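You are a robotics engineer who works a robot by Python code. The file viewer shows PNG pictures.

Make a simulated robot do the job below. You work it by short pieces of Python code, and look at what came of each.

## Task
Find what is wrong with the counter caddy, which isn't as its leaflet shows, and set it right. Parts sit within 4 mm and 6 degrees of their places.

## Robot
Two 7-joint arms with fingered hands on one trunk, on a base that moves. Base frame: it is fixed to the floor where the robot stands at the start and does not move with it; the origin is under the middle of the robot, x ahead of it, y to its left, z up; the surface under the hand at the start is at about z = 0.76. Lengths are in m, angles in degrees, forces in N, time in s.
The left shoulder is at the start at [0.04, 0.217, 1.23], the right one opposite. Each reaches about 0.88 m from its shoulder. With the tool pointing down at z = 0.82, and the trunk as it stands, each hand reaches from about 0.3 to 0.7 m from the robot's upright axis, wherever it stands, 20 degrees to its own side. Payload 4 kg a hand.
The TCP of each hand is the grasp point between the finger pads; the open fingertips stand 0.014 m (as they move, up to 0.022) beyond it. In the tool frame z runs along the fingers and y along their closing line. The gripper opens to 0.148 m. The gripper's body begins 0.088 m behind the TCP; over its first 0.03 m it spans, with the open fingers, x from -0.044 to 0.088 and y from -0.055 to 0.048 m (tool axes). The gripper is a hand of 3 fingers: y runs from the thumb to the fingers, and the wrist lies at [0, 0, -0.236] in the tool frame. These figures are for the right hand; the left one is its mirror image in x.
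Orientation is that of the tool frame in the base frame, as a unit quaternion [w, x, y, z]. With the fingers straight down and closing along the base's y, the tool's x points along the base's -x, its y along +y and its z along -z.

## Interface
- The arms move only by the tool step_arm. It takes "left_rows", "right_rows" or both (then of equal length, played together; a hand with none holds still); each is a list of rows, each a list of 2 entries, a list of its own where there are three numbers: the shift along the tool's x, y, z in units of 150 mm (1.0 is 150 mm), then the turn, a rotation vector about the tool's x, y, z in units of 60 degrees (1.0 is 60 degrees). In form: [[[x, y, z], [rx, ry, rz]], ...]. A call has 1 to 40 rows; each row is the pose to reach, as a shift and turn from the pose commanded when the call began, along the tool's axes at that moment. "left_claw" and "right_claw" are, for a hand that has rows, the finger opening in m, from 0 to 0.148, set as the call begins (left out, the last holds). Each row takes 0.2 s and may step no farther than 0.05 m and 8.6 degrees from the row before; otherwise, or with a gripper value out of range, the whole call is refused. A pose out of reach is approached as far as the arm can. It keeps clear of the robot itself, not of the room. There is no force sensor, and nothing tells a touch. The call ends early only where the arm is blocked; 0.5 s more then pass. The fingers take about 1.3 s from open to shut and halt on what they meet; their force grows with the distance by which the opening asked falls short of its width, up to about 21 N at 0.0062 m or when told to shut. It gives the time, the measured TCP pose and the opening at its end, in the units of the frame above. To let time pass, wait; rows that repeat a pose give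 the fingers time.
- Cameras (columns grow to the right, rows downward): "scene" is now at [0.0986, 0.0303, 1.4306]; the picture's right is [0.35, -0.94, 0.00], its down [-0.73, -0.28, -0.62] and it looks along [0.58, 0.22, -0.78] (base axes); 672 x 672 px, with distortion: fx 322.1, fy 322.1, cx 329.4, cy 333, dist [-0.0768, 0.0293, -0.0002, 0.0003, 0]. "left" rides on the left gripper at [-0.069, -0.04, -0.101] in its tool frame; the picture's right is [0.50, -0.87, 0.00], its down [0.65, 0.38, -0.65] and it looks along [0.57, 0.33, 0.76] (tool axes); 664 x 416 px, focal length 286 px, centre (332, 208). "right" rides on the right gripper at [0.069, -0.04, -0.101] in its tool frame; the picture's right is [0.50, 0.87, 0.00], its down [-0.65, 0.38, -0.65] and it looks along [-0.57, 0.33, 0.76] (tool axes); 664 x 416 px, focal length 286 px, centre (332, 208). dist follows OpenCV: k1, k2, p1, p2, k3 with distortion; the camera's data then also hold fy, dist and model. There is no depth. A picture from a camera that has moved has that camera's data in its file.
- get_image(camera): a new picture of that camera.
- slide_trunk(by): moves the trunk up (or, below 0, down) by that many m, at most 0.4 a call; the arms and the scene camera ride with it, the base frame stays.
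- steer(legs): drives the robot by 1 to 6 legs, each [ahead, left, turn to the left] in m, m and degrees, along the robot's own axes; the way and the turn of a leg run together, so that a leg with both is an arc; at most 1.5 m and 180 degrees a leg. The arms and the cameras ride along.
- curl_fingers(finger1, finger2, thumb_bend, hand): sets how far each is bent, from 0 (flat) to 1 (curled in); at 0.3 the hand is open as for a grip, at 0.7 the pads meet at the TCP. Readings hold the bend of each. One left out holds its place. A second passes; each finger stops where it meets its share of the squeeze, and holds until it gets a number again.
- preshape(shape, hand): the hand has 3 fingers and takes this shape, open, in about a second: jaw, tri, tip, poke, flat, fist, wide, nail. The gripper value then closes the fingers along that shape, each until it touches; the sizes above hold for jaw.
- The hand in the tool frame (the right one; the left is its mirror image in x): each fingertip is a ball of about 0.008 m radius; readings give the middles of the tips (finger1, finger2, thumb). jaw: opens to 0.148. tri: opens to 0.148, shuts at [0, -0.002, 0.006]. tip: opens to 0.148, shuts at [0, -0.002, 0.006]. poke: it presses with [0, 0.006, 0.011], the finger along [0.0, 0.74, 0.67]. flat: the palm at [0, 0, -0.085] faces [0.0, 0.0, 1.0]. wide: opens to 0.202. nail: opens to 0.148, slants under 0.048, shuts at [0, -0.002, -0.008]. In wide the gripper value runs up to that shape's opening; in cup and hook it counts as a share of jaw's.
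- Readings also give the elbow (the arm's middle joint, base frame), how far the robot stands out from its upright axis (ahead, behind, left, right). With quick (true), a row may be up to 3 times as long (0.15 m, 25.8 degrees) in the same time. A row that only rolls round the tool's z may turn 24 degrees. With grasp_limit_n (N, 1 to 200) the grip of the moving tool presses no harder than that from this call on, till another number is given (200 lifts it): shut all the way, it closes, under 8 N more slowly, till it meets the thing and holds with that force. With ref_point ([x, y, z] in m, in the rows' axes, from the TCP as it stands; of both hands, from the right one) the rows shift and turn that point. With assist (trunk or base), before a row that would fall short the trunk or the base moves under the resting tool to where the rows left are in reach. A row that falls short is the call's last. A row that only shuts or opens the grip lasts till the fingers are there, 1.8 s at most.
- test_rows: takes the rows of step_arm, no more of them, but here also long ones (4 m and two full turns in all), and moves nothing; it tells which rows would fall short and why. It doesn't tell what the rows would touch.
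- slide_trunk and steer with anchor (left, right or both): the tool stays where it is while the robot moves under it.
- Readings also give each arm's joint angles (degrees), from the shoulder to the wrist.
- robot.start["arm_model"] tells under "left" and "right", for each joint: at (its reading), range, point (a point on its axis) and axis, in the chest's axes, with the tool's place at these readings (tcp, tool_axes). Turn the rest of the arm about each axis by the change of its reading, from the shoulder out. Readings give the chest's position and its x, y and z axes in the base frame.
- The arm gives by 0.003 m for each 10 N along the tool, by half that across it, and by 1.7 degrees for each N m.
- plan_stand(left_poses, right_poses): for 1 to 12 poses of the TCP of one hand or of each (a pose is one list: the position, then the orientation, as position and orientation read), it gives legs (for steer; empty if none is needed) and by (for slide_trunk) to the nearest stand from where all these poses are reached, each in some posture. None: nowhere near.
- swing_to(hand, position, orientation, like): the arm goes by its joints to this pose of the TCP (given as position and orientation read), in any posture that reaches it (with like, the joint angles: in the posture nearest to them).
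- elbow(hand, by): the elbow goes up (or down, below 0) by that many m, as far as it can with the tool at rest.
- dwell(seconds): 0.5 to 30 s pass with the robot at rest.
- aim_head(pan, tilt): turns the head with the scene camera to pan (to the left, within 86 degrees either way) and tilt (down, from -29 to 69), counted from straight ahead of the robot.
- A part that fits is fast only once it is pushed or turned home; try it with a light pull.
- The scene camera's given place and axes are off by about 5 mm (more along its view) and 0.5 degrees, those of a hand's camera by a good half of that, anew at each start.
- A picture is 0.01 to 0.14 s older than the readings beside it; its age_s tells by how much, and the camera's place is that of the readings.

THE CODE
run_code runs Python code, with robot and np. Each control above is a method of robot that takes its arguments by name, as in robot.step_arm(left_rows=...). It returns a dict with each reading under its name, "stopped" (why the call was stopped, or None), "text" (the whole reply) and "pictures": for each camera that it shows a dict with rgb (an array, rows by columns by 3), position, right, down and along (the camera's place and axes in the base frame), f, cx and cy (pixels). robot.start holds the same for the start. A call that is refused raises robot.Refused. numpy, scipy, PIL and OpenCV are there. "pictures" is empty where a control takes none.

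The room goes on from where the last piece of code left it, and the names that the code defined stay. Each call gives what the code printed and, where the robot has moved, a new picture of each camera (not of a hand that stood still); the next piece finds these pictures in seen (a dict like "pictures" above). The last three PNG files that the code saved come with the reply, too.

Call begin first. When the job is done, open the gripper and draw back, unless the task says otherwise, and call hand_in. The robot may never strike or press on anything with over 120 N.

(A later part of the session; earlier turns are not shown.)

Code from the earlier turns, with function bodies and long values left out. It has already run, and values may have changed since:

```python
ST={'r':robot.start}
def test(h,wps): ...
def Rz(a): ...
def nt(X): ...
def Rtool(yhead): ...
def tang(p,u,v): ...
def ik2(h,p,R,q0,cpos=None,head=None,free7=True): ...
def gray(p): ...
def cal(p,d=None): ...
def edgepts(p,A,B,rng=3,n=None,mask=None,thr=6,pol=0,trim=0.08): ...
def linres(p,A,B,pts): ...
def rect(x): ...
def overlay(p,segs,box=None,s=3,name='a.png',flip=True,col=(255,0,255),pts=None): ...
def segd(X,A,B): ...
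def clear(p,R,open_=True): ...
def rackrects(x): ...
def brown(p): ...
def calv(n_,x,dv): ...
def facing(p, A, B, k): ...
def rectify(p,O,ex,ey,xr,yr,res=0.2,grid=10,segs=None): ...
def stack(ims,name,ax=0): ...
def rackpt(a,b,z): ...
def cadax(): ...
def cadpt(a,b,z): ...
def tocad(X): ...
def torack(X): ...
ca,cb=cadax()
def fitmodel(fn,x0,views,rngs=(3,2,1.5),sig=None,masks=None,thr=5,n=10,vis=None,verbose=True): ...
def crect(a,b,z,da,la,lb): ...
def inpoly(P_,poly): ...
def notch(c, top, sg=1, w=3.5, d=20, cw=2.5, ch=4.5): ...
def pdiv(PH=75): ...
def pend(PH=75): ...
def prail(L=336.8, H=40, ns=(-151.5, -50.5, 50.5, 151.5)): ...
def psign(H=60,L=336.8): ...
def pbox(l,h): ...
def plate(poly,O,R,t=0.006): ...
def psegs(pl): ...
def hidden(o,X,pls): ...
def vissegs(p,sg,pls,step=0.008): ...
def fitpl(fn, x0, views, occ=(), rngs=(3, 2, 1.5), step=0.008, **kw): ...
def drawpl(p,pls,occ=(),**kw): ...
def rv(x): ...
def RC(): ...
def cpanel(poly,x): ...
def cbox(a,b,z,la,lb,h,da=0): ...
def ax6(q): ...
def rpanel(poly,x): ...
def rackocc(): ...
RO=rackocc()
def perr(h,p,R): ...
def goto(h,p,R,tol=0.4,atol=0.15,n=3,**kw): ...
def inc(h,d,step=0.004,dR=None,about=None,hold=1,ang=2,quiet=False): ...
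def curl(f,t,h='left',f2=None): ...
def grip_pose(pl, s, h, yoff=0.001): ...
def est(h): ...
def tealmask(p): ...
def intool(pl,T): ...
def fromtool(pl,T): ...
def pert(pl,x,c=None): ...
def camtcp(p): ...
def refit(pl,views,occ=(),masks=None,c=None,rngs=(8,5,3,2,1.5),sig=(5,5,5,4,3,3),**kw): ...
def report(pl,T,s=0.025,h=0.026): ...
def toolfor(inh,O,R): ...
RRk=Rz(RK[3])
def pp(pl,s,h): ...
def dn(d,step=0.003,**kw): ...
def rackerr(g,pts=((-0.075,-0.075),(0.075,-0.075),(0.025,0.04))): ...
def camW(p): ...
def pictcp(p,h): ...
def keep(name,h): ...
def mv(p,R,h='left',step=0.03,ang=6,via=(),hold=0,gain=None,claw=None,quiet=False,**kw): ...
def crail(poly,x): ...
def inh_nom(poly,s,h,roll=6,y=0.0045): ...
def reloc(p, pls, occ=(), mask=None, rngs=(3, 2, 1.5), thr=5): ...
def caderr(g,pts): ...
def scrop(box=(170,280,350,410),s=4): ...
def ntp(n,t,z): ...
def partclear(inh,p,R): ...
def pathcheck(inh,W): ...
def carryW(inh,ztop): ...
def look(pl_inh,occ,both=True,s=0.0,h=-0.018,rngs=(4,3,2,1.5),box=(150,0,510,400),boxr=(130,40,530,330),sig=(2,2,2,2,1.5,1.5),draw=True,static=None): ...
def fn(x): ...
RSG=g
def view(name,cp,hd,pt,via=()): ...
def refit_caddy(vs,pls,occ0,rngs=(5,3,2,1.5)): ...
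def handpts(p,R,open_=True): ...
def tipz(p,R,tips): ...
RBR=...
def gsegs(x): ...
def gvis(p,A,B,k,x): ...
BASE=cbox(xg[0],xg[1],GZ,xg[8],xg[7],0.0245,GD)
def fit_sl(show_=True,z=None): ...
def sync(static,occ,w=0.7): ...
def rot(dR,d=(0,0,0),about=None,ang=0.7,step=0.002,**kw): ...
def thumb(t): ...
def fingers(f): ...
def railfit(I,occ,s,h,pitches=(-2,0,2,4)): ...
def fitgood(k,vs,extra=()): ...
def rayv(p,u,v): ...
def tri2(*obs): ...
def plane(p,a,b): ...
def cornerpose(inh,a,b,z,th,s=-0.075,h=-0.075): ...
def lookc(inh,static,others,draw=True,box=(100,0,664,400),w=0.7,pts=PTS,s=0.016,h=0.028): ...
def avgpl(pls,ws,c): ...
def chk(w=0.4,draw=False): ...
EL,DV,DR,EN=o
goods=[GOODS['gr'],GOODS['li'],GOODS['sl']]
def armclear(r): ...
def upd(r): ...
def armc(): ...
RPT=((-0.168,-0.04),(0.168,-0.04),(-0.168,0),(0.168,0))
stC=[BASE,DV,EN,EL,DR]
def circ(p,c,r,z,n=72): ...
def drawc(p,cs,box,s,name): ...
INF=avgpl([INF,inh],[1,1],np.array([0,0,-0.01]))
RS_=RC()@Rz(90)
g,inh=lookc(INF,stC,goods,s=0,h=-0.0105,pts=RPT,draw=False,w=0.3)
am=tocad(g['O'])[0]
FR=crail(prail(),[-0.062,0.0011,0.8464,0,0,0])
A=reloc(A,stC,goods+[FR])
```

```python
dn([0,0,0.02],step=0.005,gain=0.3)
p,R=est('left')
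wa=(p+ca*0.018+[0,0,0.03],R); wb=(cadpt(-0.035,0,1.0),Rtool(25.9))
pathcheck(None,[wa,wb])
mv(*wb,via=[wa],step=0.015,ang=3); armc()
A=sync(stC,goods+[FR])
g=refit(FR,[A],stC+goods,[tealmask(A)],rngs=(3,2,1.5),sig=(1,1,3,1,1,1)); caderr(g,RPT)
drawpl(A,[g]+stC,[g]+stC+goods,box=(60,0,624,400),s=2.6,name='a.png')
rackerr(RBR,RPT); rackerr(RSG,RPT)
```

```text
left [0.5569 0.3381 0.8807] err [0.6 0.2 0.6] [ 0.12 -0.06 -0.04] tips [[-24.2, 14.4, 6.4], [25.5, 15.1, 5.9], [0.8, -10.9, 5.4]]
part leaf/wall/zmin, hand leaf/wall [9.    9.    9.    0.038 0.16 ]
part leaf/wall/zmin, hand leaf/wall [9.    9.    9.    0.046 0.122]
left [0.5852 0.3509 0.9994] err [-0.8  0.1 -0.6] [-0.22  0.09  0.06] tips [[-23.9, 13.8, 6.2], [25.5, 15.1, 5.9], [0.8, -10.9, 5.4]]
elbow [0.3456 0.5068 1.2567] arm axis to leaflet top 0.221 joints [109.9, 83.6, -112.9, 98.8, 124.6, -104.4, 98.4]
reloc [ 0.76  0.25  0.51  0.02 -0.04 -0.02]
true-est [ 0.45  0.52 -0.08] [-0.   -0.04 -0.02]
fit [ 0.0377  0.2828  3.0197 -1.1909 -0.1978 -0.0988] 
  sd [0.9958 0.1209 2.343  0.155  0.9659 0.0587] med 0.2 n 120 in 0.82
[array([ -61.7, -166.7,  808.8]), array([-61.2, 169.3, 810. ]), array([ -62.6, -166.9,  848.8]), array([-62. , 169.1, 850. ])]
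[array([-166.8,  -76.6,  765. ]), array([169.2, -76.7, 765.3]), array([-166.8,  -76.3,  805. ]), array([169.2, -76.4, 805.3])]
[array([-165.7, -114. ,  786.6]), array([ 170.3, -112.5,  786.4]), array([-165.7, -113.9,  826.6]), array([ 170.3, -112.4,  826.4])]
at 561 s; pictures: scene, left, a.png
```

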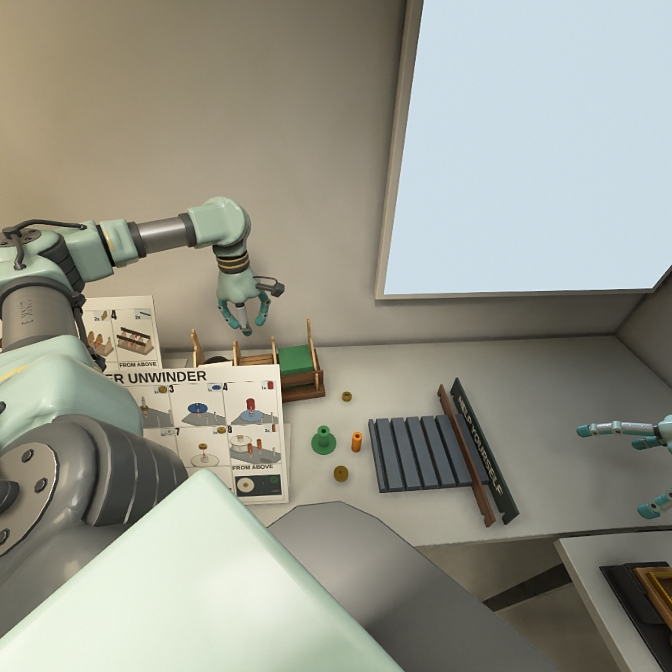

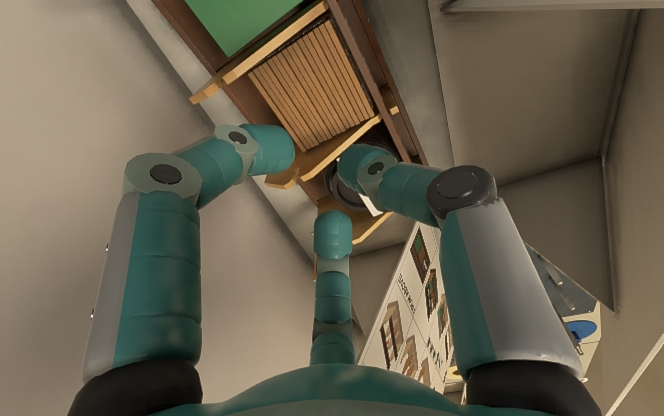

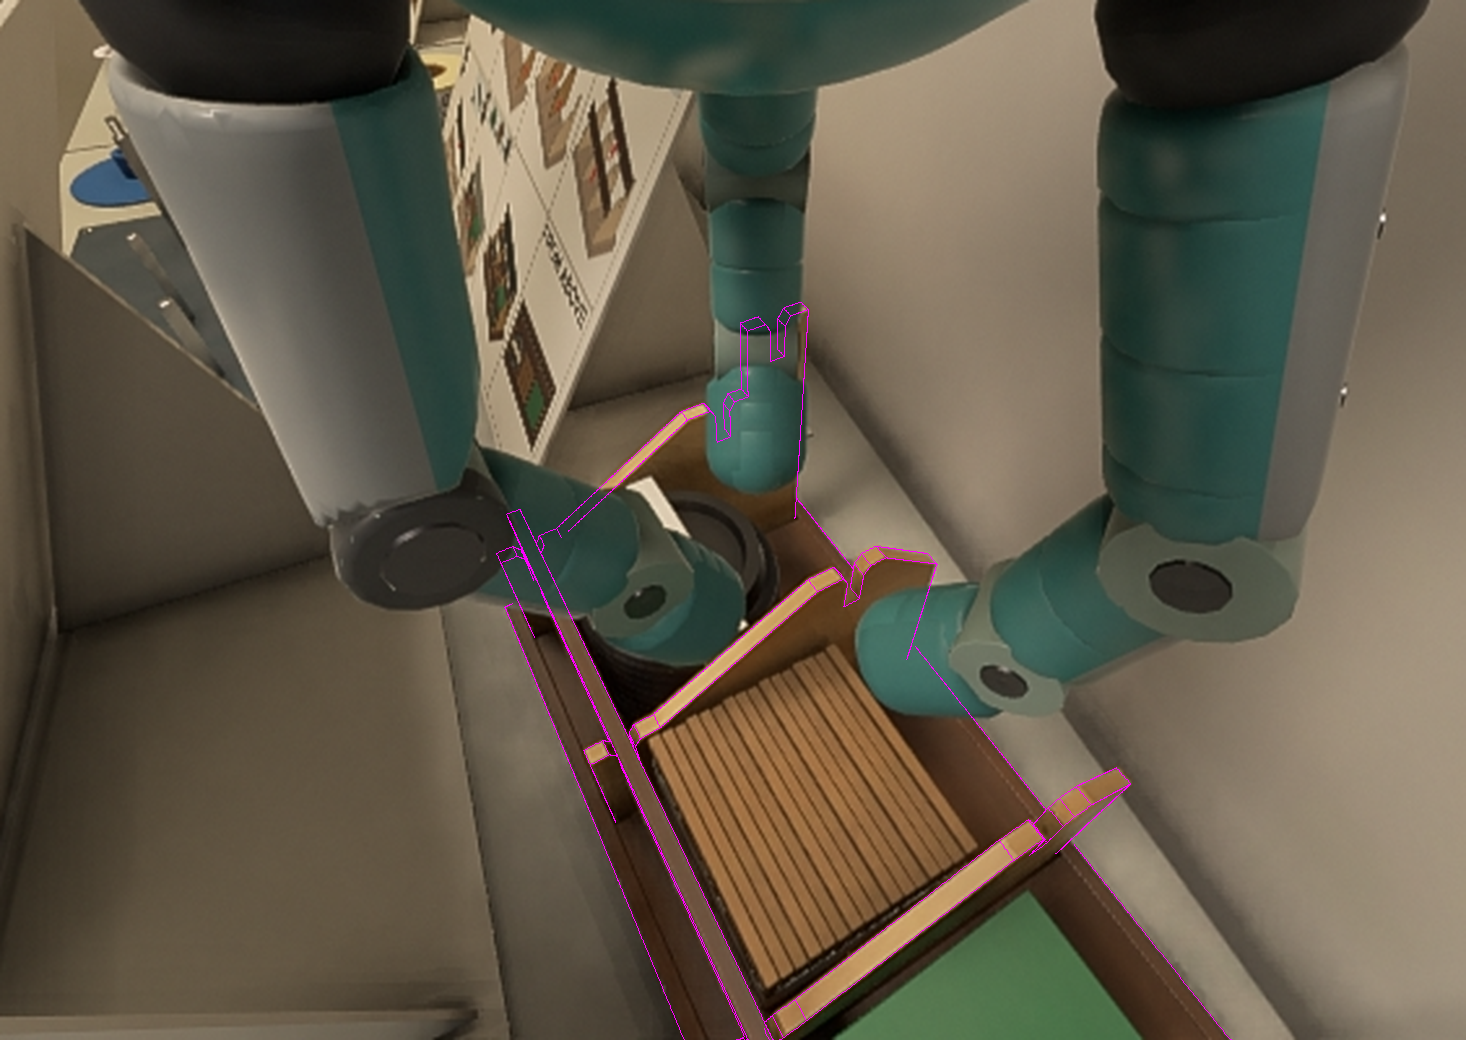

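```python
RBR=plate(prail(),rackpt(0.0012,-0.0765,0.8042),RRk)
INA=inh_nom(prail(),0.0,-0.009,11,0.005)
pg,Rg=toolfor(INA,RBR['O'],RBR['R'])
w0=(ntp(0.66,0.08,1.02),Rtool(5)); w1=(ntp(0.60,-0.10,0.98),Rtool(-40)); w2=(pg+[0,0,0.08],Rg)
pathcheck(None,[w0,w1,w2])
mv(*w1,via=[w0],step=0.03,ang=6); armc()
curl(0.55,0.67); curl(0.55,0.70)
mv(*w2,step=0.025,ang=5); armc()
A=sync(RO,[RSG,RBR])
g,inh=look(intool(RBR,est('left')),RO+[RSG],s=0,h=-0.009,static=RO,boxr=(130,160,530,416)); rackerr(g,RPT)
```

```text
part leaf/wall/zmin, hand leaf/wall [9.    9.    9.    0.078 0.124]
part leaf/wall/zmin, hand leaf/wall [9.    9.    9.    0.063 0.142]
part leaf/wall/zmin, hand leaf/wall [9.    9.    9.    0.151 0.162]
left [0.6018 0.0979 0.9818] err [1.4 0.2 1.8] [0.02 0.1  0.12] tips [[-23.9, 13.8, 6.2], [25.5, 15.1, 5.9], [0.8, -10.9, 5.4]]
elbow [0.4756 0.3458 1.2647] arm axis to leaflet top 0.221 joints [96.2, 51.6, -103.7, 97.1, 122.2, -96.9, 59.4]
curl [0.55, 0.55, 0.67] [[-31.1, 18.0, 5.9], [30.6, 18.0, 6.7], [-0.2, -12.4, 5.7]] 0.0286 [0.6012 0.0977 0.9824]
curl [0.55, 0.55, 0.7] [[-31.1, 18.0, 5.9], [30.6, 18.0, 6.7], [0.4, -8.1, 6.3]] 0.0251 [0.6012 0.0977 0.9824]
left [ 0.5457 -0.1631  0.8789] err [-0.4 -1.1 -1.2] [-0.18 -0.32  0.13] tips [[-31.1, 18.0, 5.9], [30.6, 18.0, 6.7], [0.4, -8.1, 6.3]]
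elbow [0.4923 0.1535 1.1743] arm axis to leaflet top 0.162 joints [79.1, 20.7, -96.3, 83.0, 99.7, -80.4, 41.4]
reloc [-0.05 -0.72 -0.03  0.   -0.    0.02]
true-est [ 0.5  -1.06 -0.17] [ 0.   -0.    0.02]
reloc [-0.05 -0.71 -0.03  0.   -0.    0.02]
reloc [-0.33 -1.1   0.13  0.03  0.02 -0.01]
fit [-1.8829  0.2891 -0.512  -0.3421 -0.0296 -0.1378] 
  sd [0.5744 0.6925 0.8578 0.4175 0.3211 0.1261] med 0.11 n 78 in 1.0
grip point in tool mm [ -2.  -11.8  83.5] rot [10.93 -0.25  0.26]
[array([-168.4,  -76.8,  763.6]), array([167.6, -77.6, 763.8]), array([-168.5,  -76.6,  803.6]), array([167.5, -77.3, 803.8])]
at 570 s; pictures: scene, left, a.png, b.png
```

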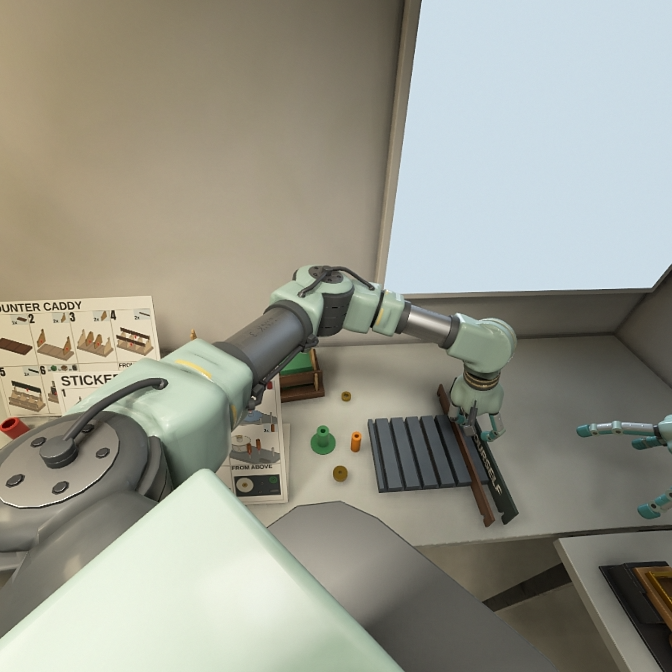

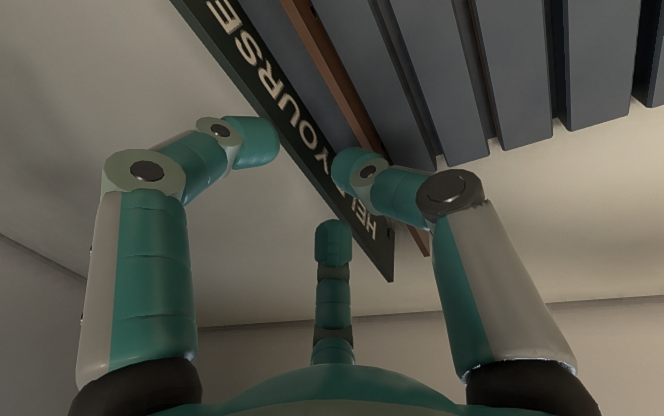

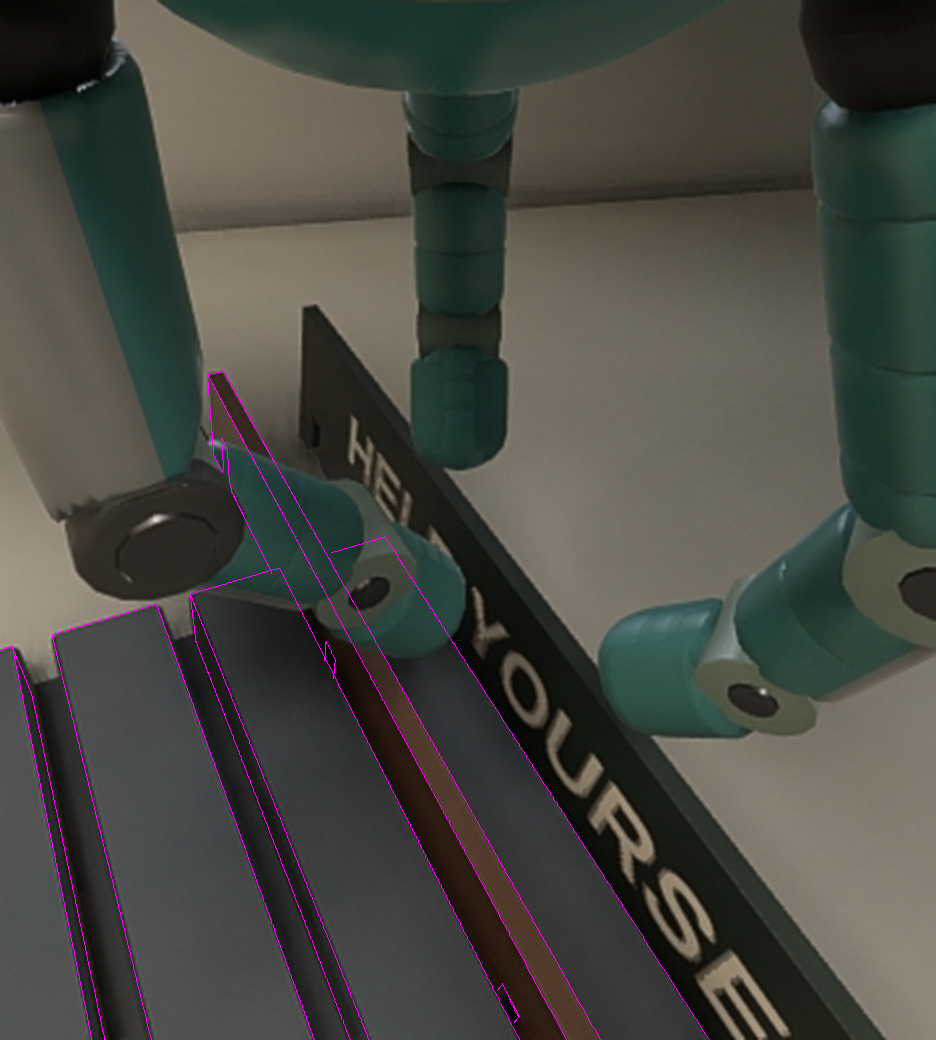

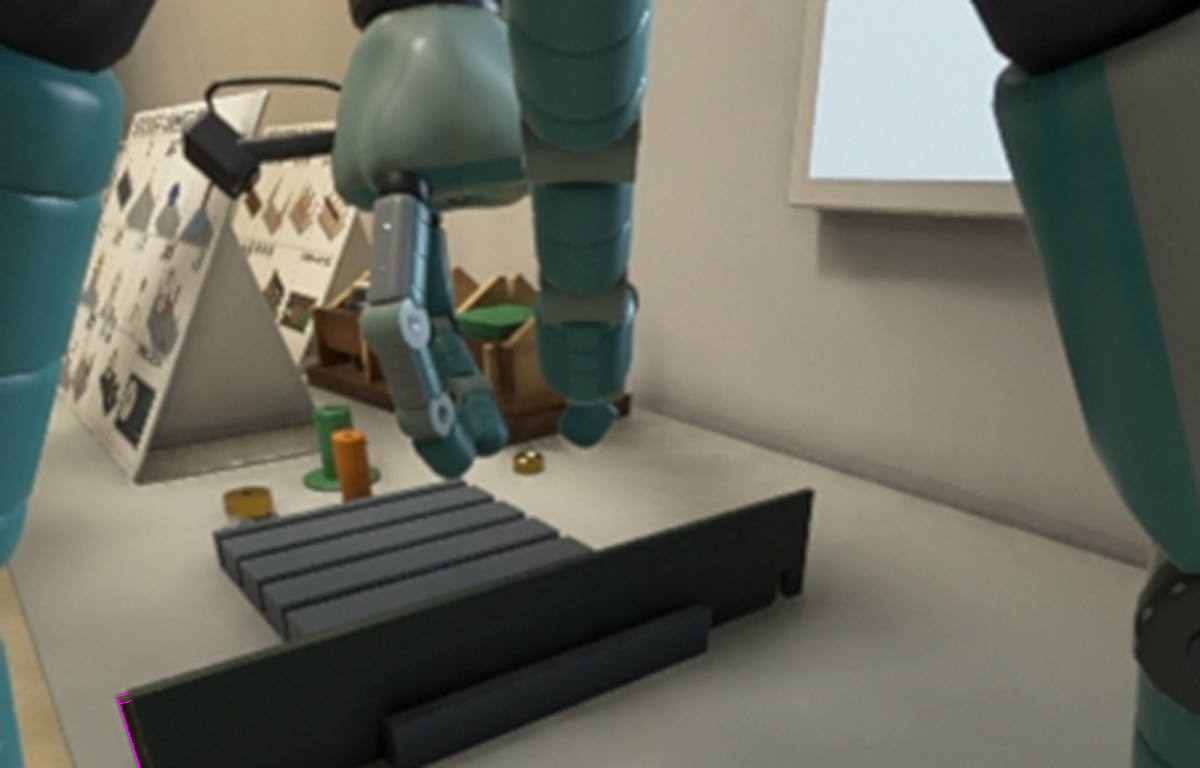

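```python
r=upd(robot.elbow(hand='left',by=0.04)); armc()
RBR=plate(prail(),rackpt(0.0002,-0.0769,0.8039),RRk@Rz(-0.08))
pg,Rg=toolfor(INA,RBR['O'],RBR['R'])
mv(pg+[0,0,0.02],Rg,step=0.01,hold=1)
A=sync(RO,[RSG,RBR])
g,inh=look(intool(RBR,est('left')),RO+[RSG],s=0,h=-0.009,static=RO,draw=False); rackerr(g,RPT)
mv(pg+[0,0,0.0005],Rg,step=0.004,hold=1,gain=0.2); armc()
g,inh=look(intool(RBR,est('left')),RO+[RSG],s=0,h=-0.009,static=RO,boxr=(130,160,530,416)); rackerr(g,RPT)
drawpl(ST['A'],[g,RSG]+RO,[g,RSG]+RO,box=(60,0,624,400),s=2.4,name='a.png')
```

```text
elbow [0.4938 0.1418 1.211 ] arm axis to leaflet top 0.2 joints [85.6, 18.9, -109.1, 82.4, 102.6, -68.7, 38.9]
left [ 0.5449 -0.1617  0.8198] err [-0.3  1.  -0.1] [ 0.47 -0.03 -0.2 ] tips [[-31.1, 18.0, 5.9], [30.6, 18.0, 6.7], [0.4, -8.1, 6.3]]
reloc [-1.1  -0.59  0.45  0.02  0.03  0.05]
true-est [-0.34  0.22  0.16] [0.05 0.01 0.04]
reloc [-1.1  -0.59  0.46  0.02  0.03  0.05]
reloc [-0.33 -1.04  0.12  0.03  0.02 -0.01]
fit [-0.5569  0.3623  0.47   -0.3054 -0.0555  0.0351] 
  sd [0.1991 0.3421 0.5535 0.1931 0.2015 0.1143] med 0.12 n 148 in 0.97
grip point in tool mm [-0.3  2.  25.3] rot [10.24 -0.08 -0.21]
[array([-168.4,  -76.7,  764.3]), array([167.6, -76.9, 764.6]), array([-168.5,  -76.5,  804.3]), array([167.5, -76.7, 804.6])]
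left [ 0.5449 -0.1628  0.8   ] err [-0.4 -0.1 -0.4] [-0.13  0.28 -0.06] tips [[-31.1, 18.0, 5.9], [30.6, 18.0, 6.7], [-0.1, -8.8, 5.1]]
elbow [0.4811 0.133  1.1561] arm axis to leaflet top 0.157 joints [76.3, 16.4, -108.8, 73.5, 96.9, -63.2, 32.7]
reloc [ 0.05 -0.79 -0.26 -0.02  0.01  0.02]
reloc [-0.3  -1.18  0.15  0.03  0.02 -0.01]
fit [-0.4461  0.2368  0.3605 -0.3703 -0.2983  0.1693] 
  sd [0.1315 0.3048 0.4383 0.2012 0.1591 0.109 ] med 0.14 n 152 in 0.97
grip point in tool mm [-0.3  4.8  6. ] rot [10.64  0.41 -0.15]
[array([-168.4,  -77.2,  763.9]), array([167.6, -76.8, 764.3]), array([-168.5,  -76.9,  803.9]), array([167.5, -76.5, 804.3])]
at 575 s; pictures: scene, left, b.png, a.png
```

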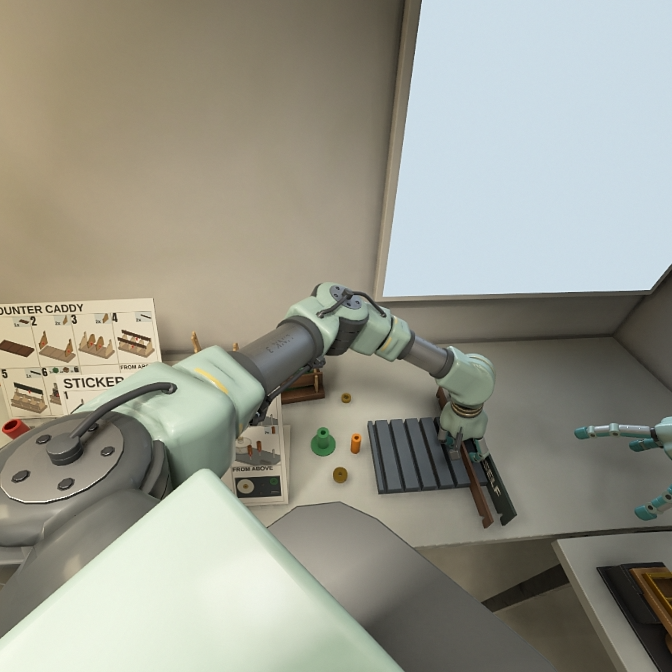

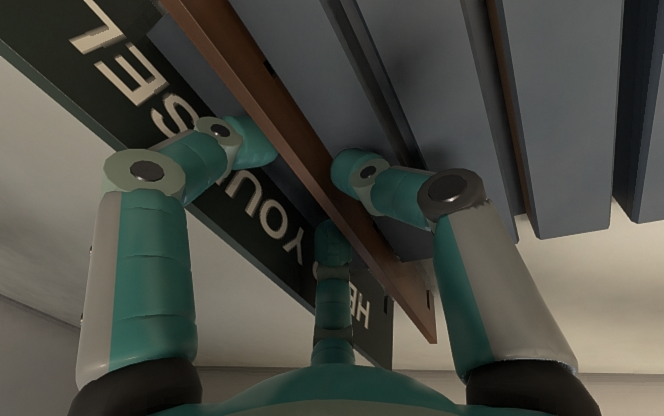

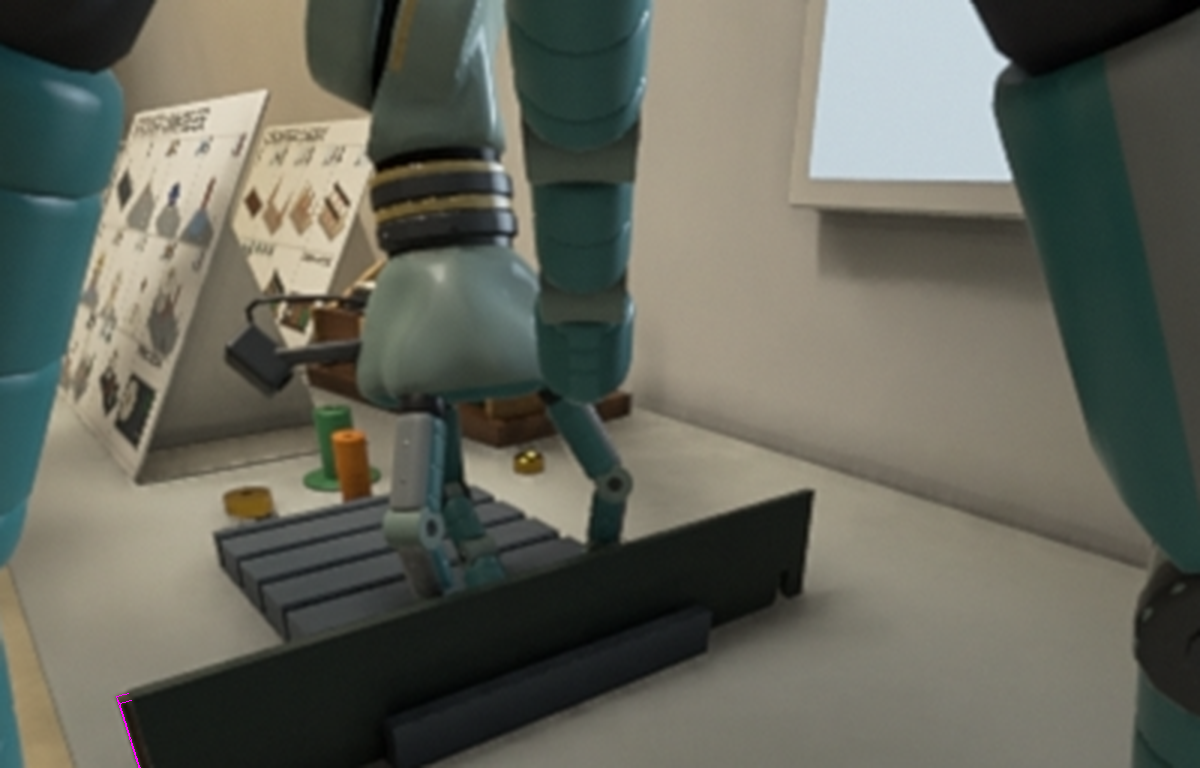

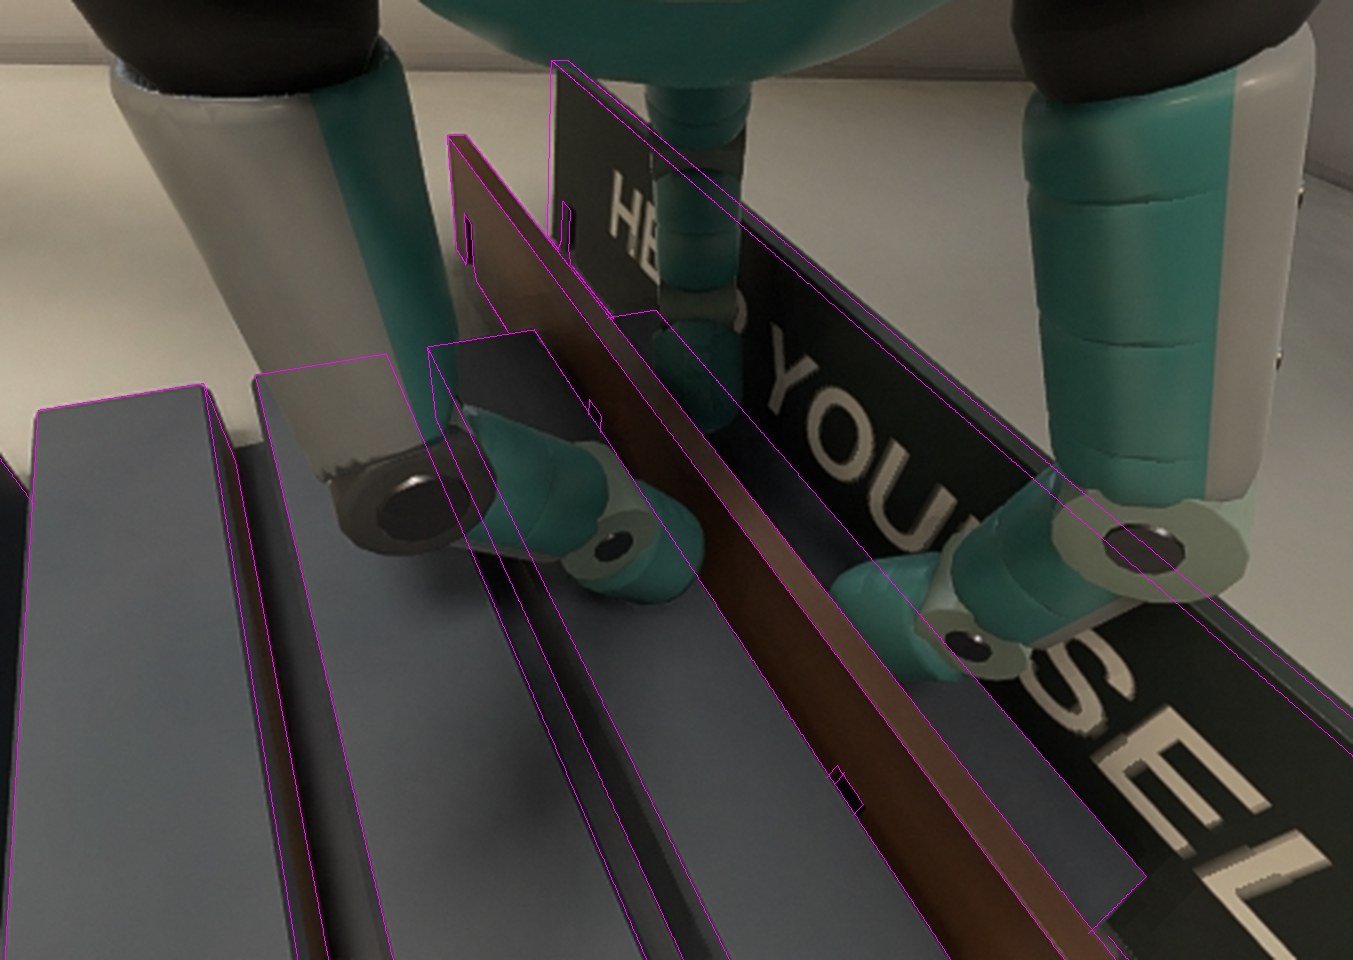

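```python
curl(0.60,0.715)
dn(np.array([0,0,-0.002]),step=0.001,gain=0)
curl(0.645,0.75)
dn([0,0,0.028],step=0.004,gain=0.3)
g,inh=look(inh_nom(prail(),0.0,-0.0105,7,0.004),RO+[RSG],s=0,h=-0.0105,static=RO,draw=False,rngs=(6,4,3,2,1.5),sig=(2,2,2,4,1.5,1.5)); rackerr(g,RPT)
dn([0,0,0.05],step=0.008,gain=0.4)
g,INB=look(inh,RO+[RSG],s=0,h=-0.0105,static=RO,boxr=(130,160,530,416),rngs=(6,4,3,2,1.5),sig=(2,2,2,4,1.5,1.5)); rackerr(g,RPT)
```

```text
curl [0.61, 0.61, 0.7] [[-22.2, 11.6, 5.9], [21.5, 11.6, 6.7], [0.4, -8.4, 6.4]] 0.0139 [ 0.5437 -0.1627  0.8004]
left [ 0.546  -0.1632  0.8004] err [ 0.8 -0.4  2.2] [-0.34  0.15 -0.17] tips [[-23.0, 12.8, 5.4], [23.2, 13.0, 5.5], [0.7, -6.4, 6.2]]
curl [0.64, 0.64, 0.69] [[-15.7, 10.9, 6.7], [15.0, 11.0, 7.1], [-0.2, -4.8, 2.4]] 0.0073 [ 0.5477 -0.1628  0.7978]
left [ 0.5466 -0.1624  0.8253] err [ 1.4  0.4 -1. ] [-0.16  0.04 -0.05] tips [[-18.1, 9.8, 6.0], [19.0, 10.2, 4.9], [-0.3, -6.2, 1.6]]
reloc [-0.74 -0.57  0.    0.    0.03  0.04]
reloc [-0.27 -0.95  0.04  0.03  0.03 -0.01]
fit [-0.2686  2.1746  2.4082  4.0253 -1.5157  0.3911] 
  sd [0.0938 0.0405 0.0661 0.0814 0.0358 0.0219] med 0.23 n 310 in 0.76
grip point in tool mm [-0.1  1.7  3.6] rot [11.02  1.54 -0.3 ]
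[array([-167.2,  -74.8,  788.8]), array([168.7, -72.8, 796.4]), array([-168.1,  -74.7,  828.8]), array([167.8, -72.7, 836.4])]
left [ 0.5468 -0.1623  0.8759] err [ 1.1  0.3 -0.1] [-0.17  0.07 -0.03] tips [[-18.1, 9.8, 6.0], [19.0, 10.2, 4.9], [-0.3, -6.2, 1.6]]
reloc [ 0.05 -0.72 -0.91 -0.01  0.02 -0.01]
reloc [-0.38 -0.96  0.11  0.02  0.02 -0.  ]
fit [-1.2908  0.9003  1.5723 -0.426  -0.1937 -0.0081] 
  sd [0.0607 0.0383 0.0538 0.075  0.0306 0.0208] med 0.25 n 346 in 0.78
grip point in tool mm [-1.4  1.2  1.9] rot [10.6   1.73 -0.27]
[array([-166.6,  -73.8,  840.1]), array([169.3, -72.2, 848.4]), array([-167.6,  -73.4,  880. ]), array([168.3, -71.8, 888.4])]
at 583 s; pictures: scene, left, a.png, b.png
```

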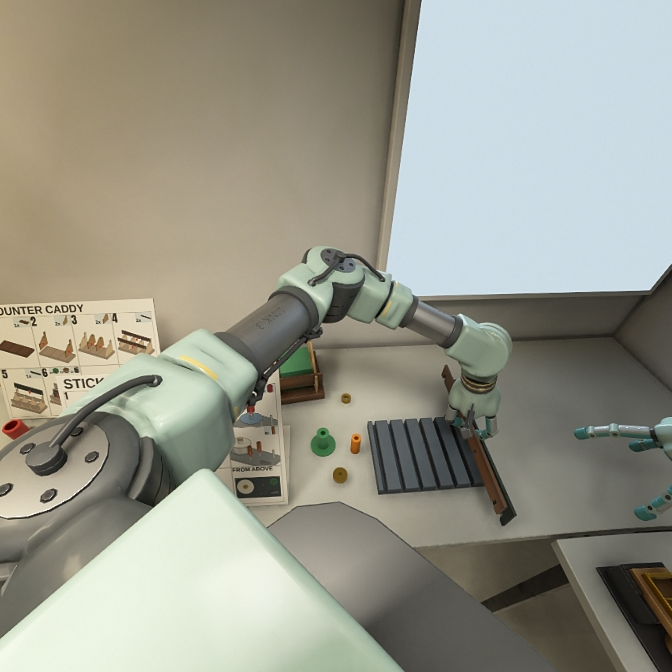

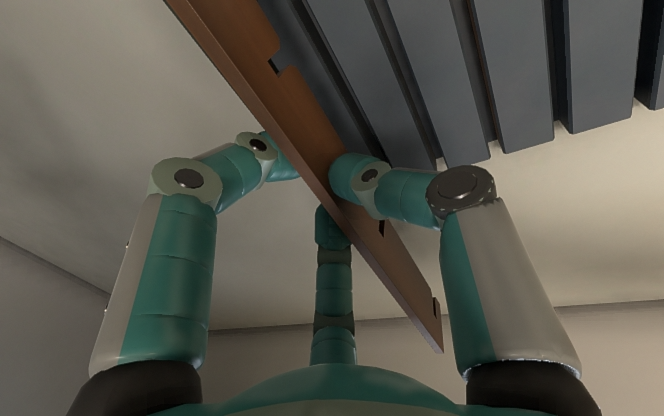

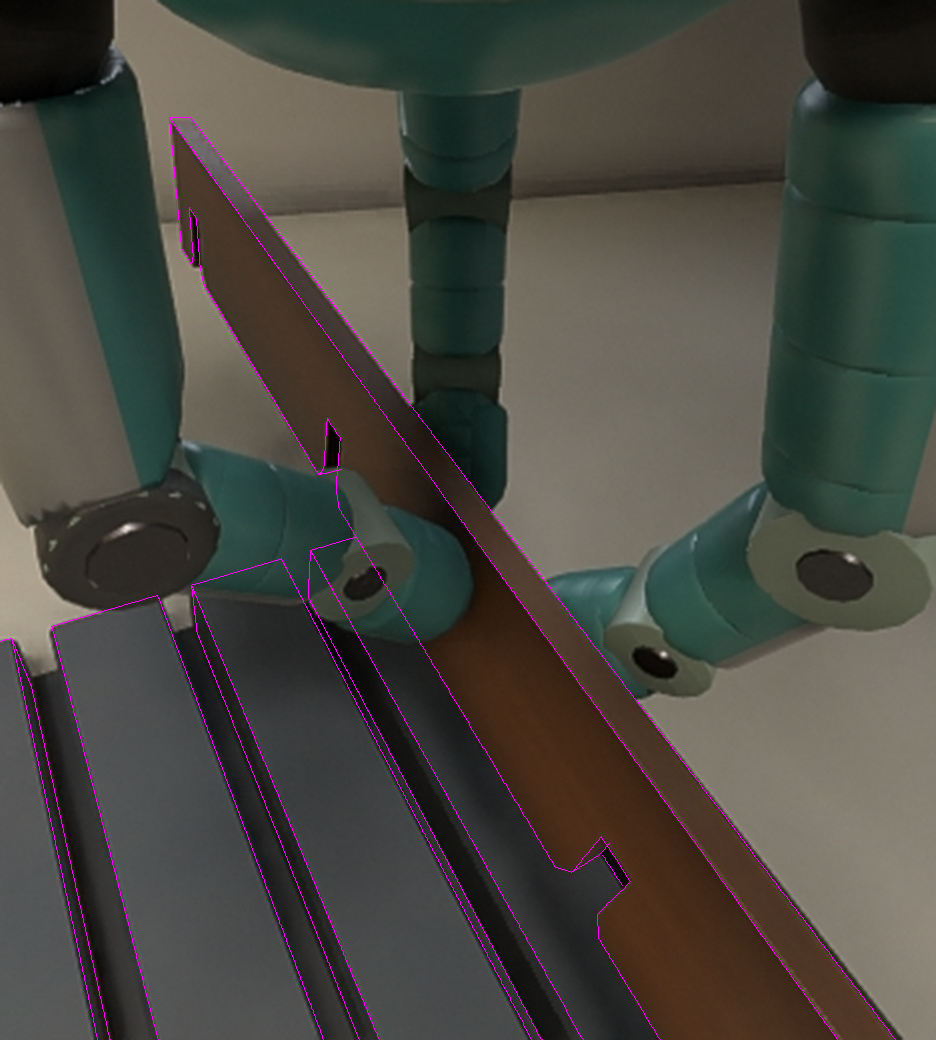

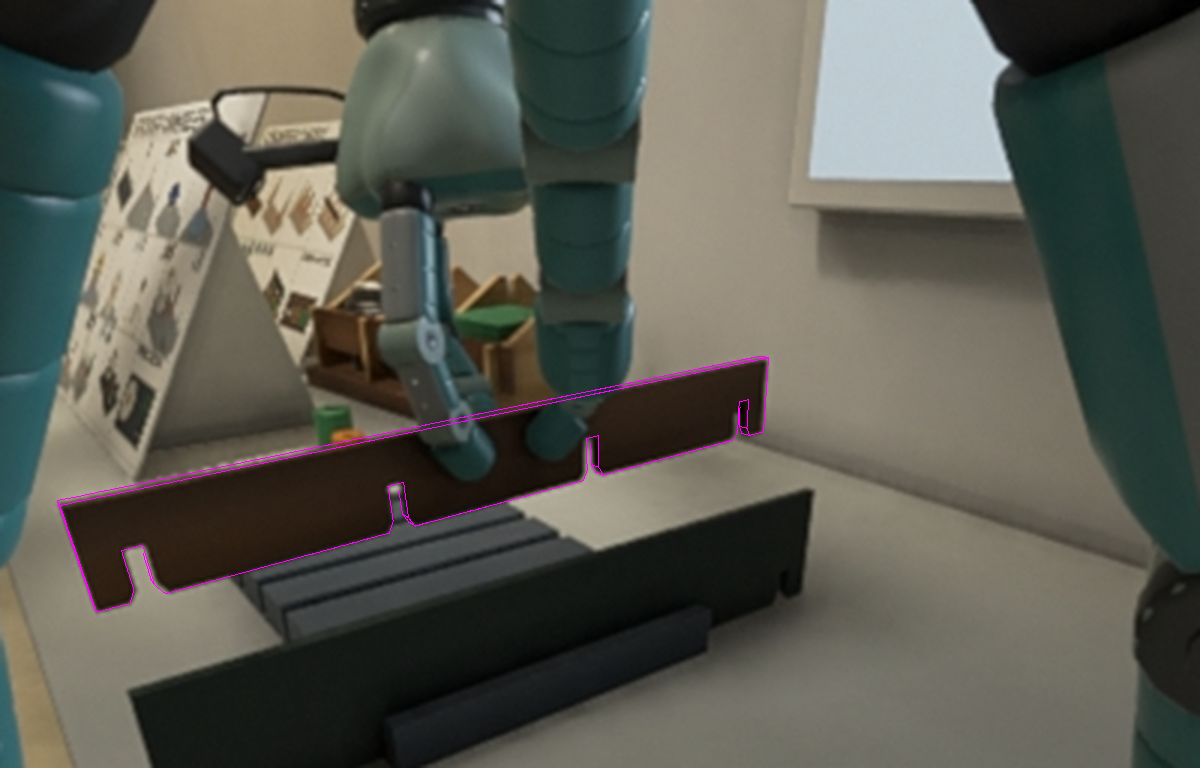

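```python
WB=[toolfor(INB,rackpt(0.02,-0.076,0.98),RRk)]+carryW(INB,0.99)[::-1]+[toolfor(INB,cadpt(0.030,0.001,0.975),RS_)]
pathcheck(INB,WB); r=test('left',WB+[toolfor(INB,cadpt(0.0334,0.001,0.8865),RS_)]); assert 'every row' in r['text']
print(clear(*toolfor(INB,cadpt(0.0334,0.001,0.8865),RS_),False))
mv(*WB[1],via=WB[:1],step=0.02,ang=3)
mv(*WB[2],step=0.02,ang=3); armc()
mv(*WB[4],via=WB[3:4],step=0.02,ang=3,hold=1); armc()
stC=[BASE,DV,EN,EL,DR,FR]
g,inh=lookc(INB,stC,goods,s=0,h=-0.0105,pts=RPT,box=(60,0,624,400))
```

```text
part leaf/wall/zmin, hand leaf/wall [0.398 0.143 0.86  0.308 0.252]
part leaf/wall/zmin, hand leaf/wall [0.258 0.101 0.942 0.216 0.187]
part leaf/wall/zmin, hand leaf/wall [0.149 0.138 0.95  0.156 0.138]
part leaf/wall/zmin, hand leaf/wall [0.119 0.134 0.95  0.086 0.125]
part leaf/wall/zmin, hand leaf/wall [0.065 0.08  0.935 0.098 0.079]
every row is in reach
left fingertips at the last pose, as now bent (base frame): [[0.661, 0.371, 0.872], [0.645, 0.405, 0.872], [0.638, 0.38, 0.872]]
{'leaf': 0.129, 'wall': 0.076, 'zmin': 0.859}
left [ 0.5926 -0.0275  0.9811] err [ 1.2  2.4 -0. ] [-0.32  0.23  0.27] tips [[-18.1, 9.8, 6.0], [19.0, 10.2, 4.9], [-0.3, -6.2, 1.6]]
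left [0.642  0.092  0.9807] err [-1.  -0.8 -0.4] [ 0.03 -0.13 -0.34] tips [[-18.1, 9.8, 6.0], [19.0, 10.2, 4.9], [-0.3, -6.2, 1.6]]
elbow [0.475  0.3288 1.3154] arm axis to leaflet top 0.237 joints [108.5, 47.3, -124.5, 98.0, 110.1, -76.4, 105.5]
left [0.6403 0.3802 0.9674] err [-1.8 -0.6  1.3] [0.28 0.05 0.19] tips [[-18.1, 9.8, 6.0], [19.8, 10.1, 5.8], [-0.3, -6.2, 1.6]]
elbow [0.3547 0.5007 1.2553] arm axis to leaflet top 0.208 joints [110.9, 82.2, -122.2, 93.9, 107.5, -85.4, 88.8]
reloc [ 0.74 -0.28 -1.25 -0.04 -0.04  0.04]
fit [ 0.0755 -0.524  -1.0127  0.7092 -0.0221 -0.0889] 
  sd [0.0731 0.196  0.3158 0.1235 0.1046 0.0663] med 0.08 n 173 in 0.98
grip point in tool mm [-1.3  1.5  3. ] rot [11.31  1.74 -0.19]
true-est [ 0.43  0.18 -0.61] [-0.05 -0.02  0.04]
[array([  29.4, -166.4,  933.8]), array([ 28.6, 169.6, 935.3]), array([  29.8, -166.5,  973.8]), array([ 29. , 169.5, 975.3])]
at 595 s; pictures: scene, left, a.png
```

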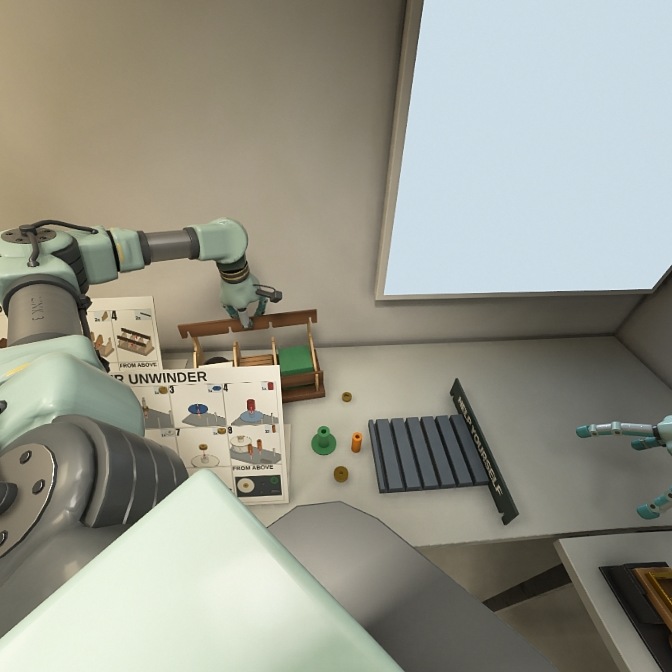

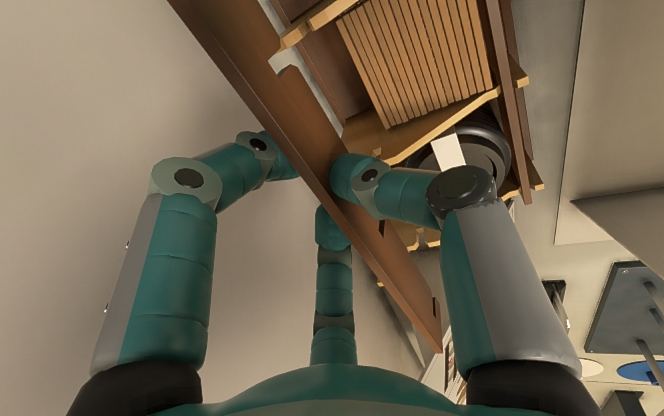

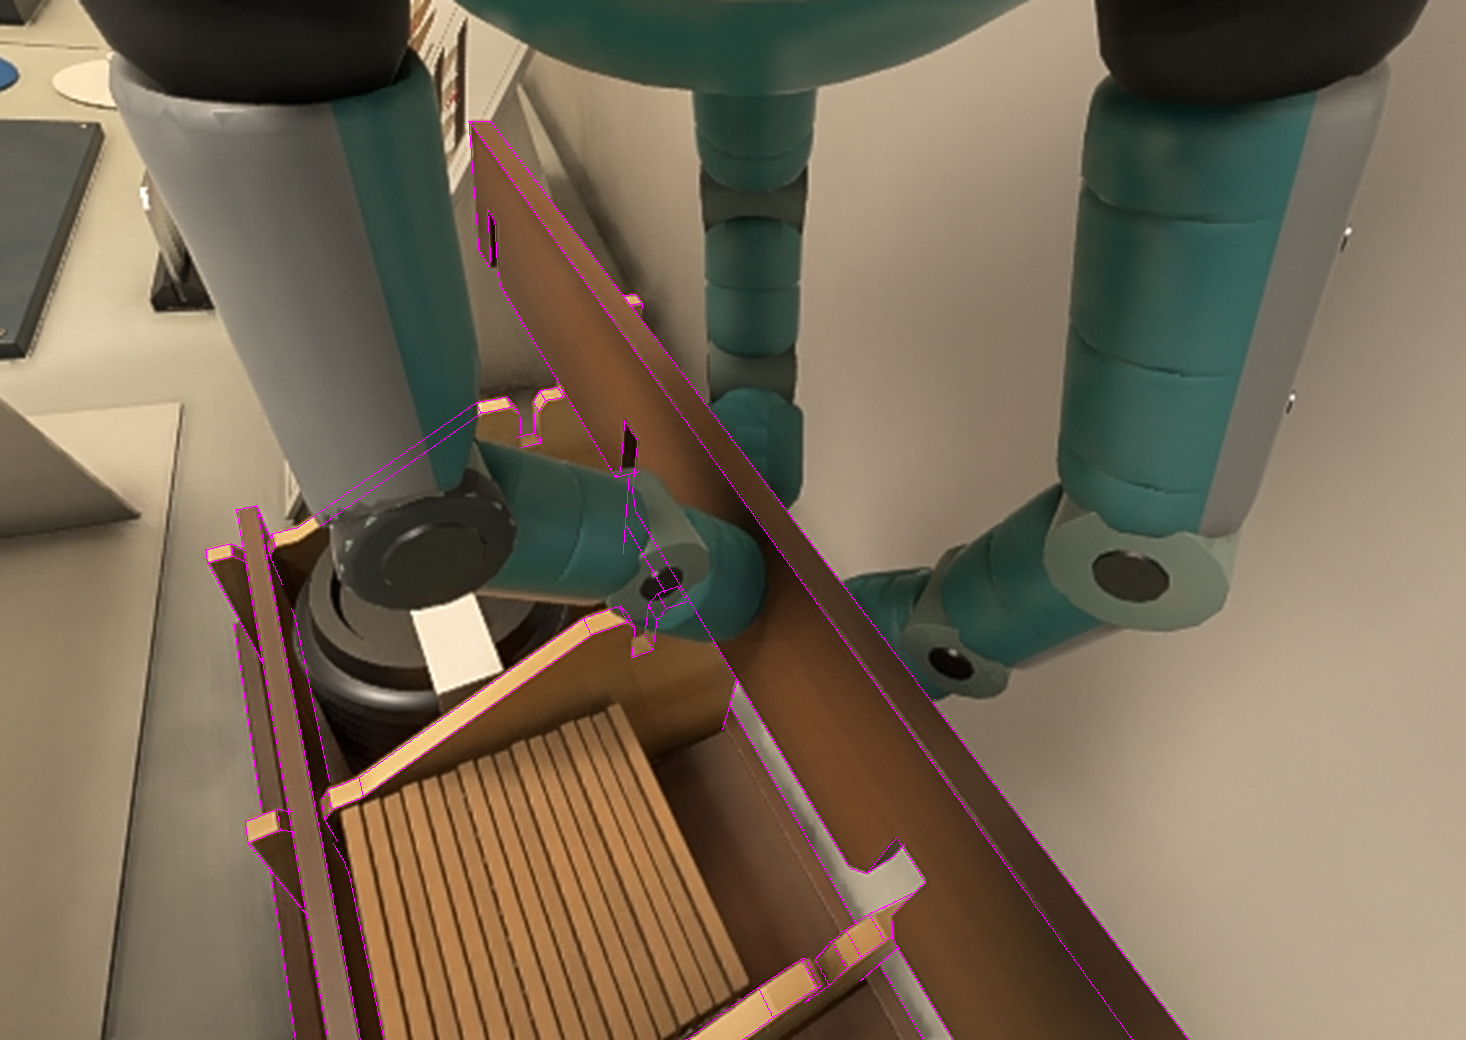

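```python
INB=inh
def goB(z,a=0.0332,b=0.0011,step=0.004,gain=0.1,draw=False,w=0.6):
    mv(*toolfor(INB,cadpt(a,b,z),RS_),step=step,ang=1,hold=1,gain=gain)
    return lookc(INB,stC,goods,s=0,h=-0.0105,pts=RPT,draw=draw,w=w,box=(60,0,624,400))
g,inh=goB(0.932,step=0.008,gain=0.3)
g,inh=goB(0.9285,step=0.002,gain=0.0)
e=[tocad(pp(g,s,-0.04)) for s in (-0.15,0.15)]
assert max(abs(x[0]-0.0332) for x in e)<0.002 and abs(tocad(g['O'])[1]-0.0011)<0.0015
g,inh=goB(0.909,step=0.003,gain=0.0,draw=True)
```

```text
left [0.6437 0.3811 0.9257] err [-0.7 -0.9  1.6] [-0.16 -0.27  0.08] tips [[-18.1, 9.8, 6.0], [19.8, 10.1, 5.8], [-0.3, -6.2, 1.6]]
reloc [-0.63  0.06 -1.53 -0.04 -0.01  0.05]
fit [-0.0357  0.1325  0.1933  0.2425  0.0571 -0.0446] 
  sd [0.0722 0.2213 0.3414 0.1357 0.1118 0.0734] med 0.08 n 172 in 0.94
grip point in tool mm [-1.4  1.3  2.8] rot [11.55  1.68 -0.15]
true-est [-0.39  0.01  0.08] [-0.18 -0.09  0.09]
[array([  32.5, -167.3,  893.8]), array([ 32.1, 168.7, 891.7]), array([  32.6, -167. ,  933.8]), array([ 32.1, 169. , 931.7])]
left [0.644  0.3819 0.9219] err [-0.4 -0.1  1.3] [ 0.15 -0.05  0.12] tips [[-18.1, 9.8, 6.0], [19.8, 10.1, 5.8], [-0.3, -6.2, 1.6]]
reloc [-0.06  0.13 -1.03 -0.01 -0.03  0.03]
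fit [-0.0108 -0.0063 -0.0016  0.2224  0.0127 -0.0129] 
  sd [0.0711 0.2124 0.328  0.1314 0.109  0.0713] med 0.08 n 174 in 0.95
grip point in tool mm [-1.3  1.4  3. ] rot [11.53  1.73 -0.18]
true-est [0.34 0.15 0.97] [ 0.09 -0.13  0.14]
[array([  33.9, -166.7,  889.2]), array([ 33.1, 169.3, 889.7]), array([  33.9, -166.8,  929.2]), array([ 33.2, 169.2, 929.7])]
left [0.6449 0.382  0.9   ] err [ 0.5 -0.  -1.1] [ 0.19  0.07 -0.32] tips [[-18.1, 9.8, 6.0], [19.8, 10.1, 5.8], [-0.3, -6.2, 1.6]]
reloc [-0.6   0.37 -0.27  0.   -0.01  0.03]
fit [-0.1239 -0.1129 -0.1715  0.2737 -0.1647  0.1859] 
  sd [0.1276 0.2365 0.3637 0.1383 0.1187 0.0782] med 0.08 n 157 in 0.97
grip point in tool mm [-1.4  1.5  3.2] rot [11.58  1.93 -0.36]
true-est [ 0.6   0.3  -0.84] [ 0.21 -0.03 -0.28]
[array([  33.5, -166.5,  866.9]), array([ 34.1, 169.5, 869.1]), array([  33.7, -166.8,  906.9]), array([ 34.2, 169.2, 909.1])]
at 599 s; pictures: scene, left, a.png
```

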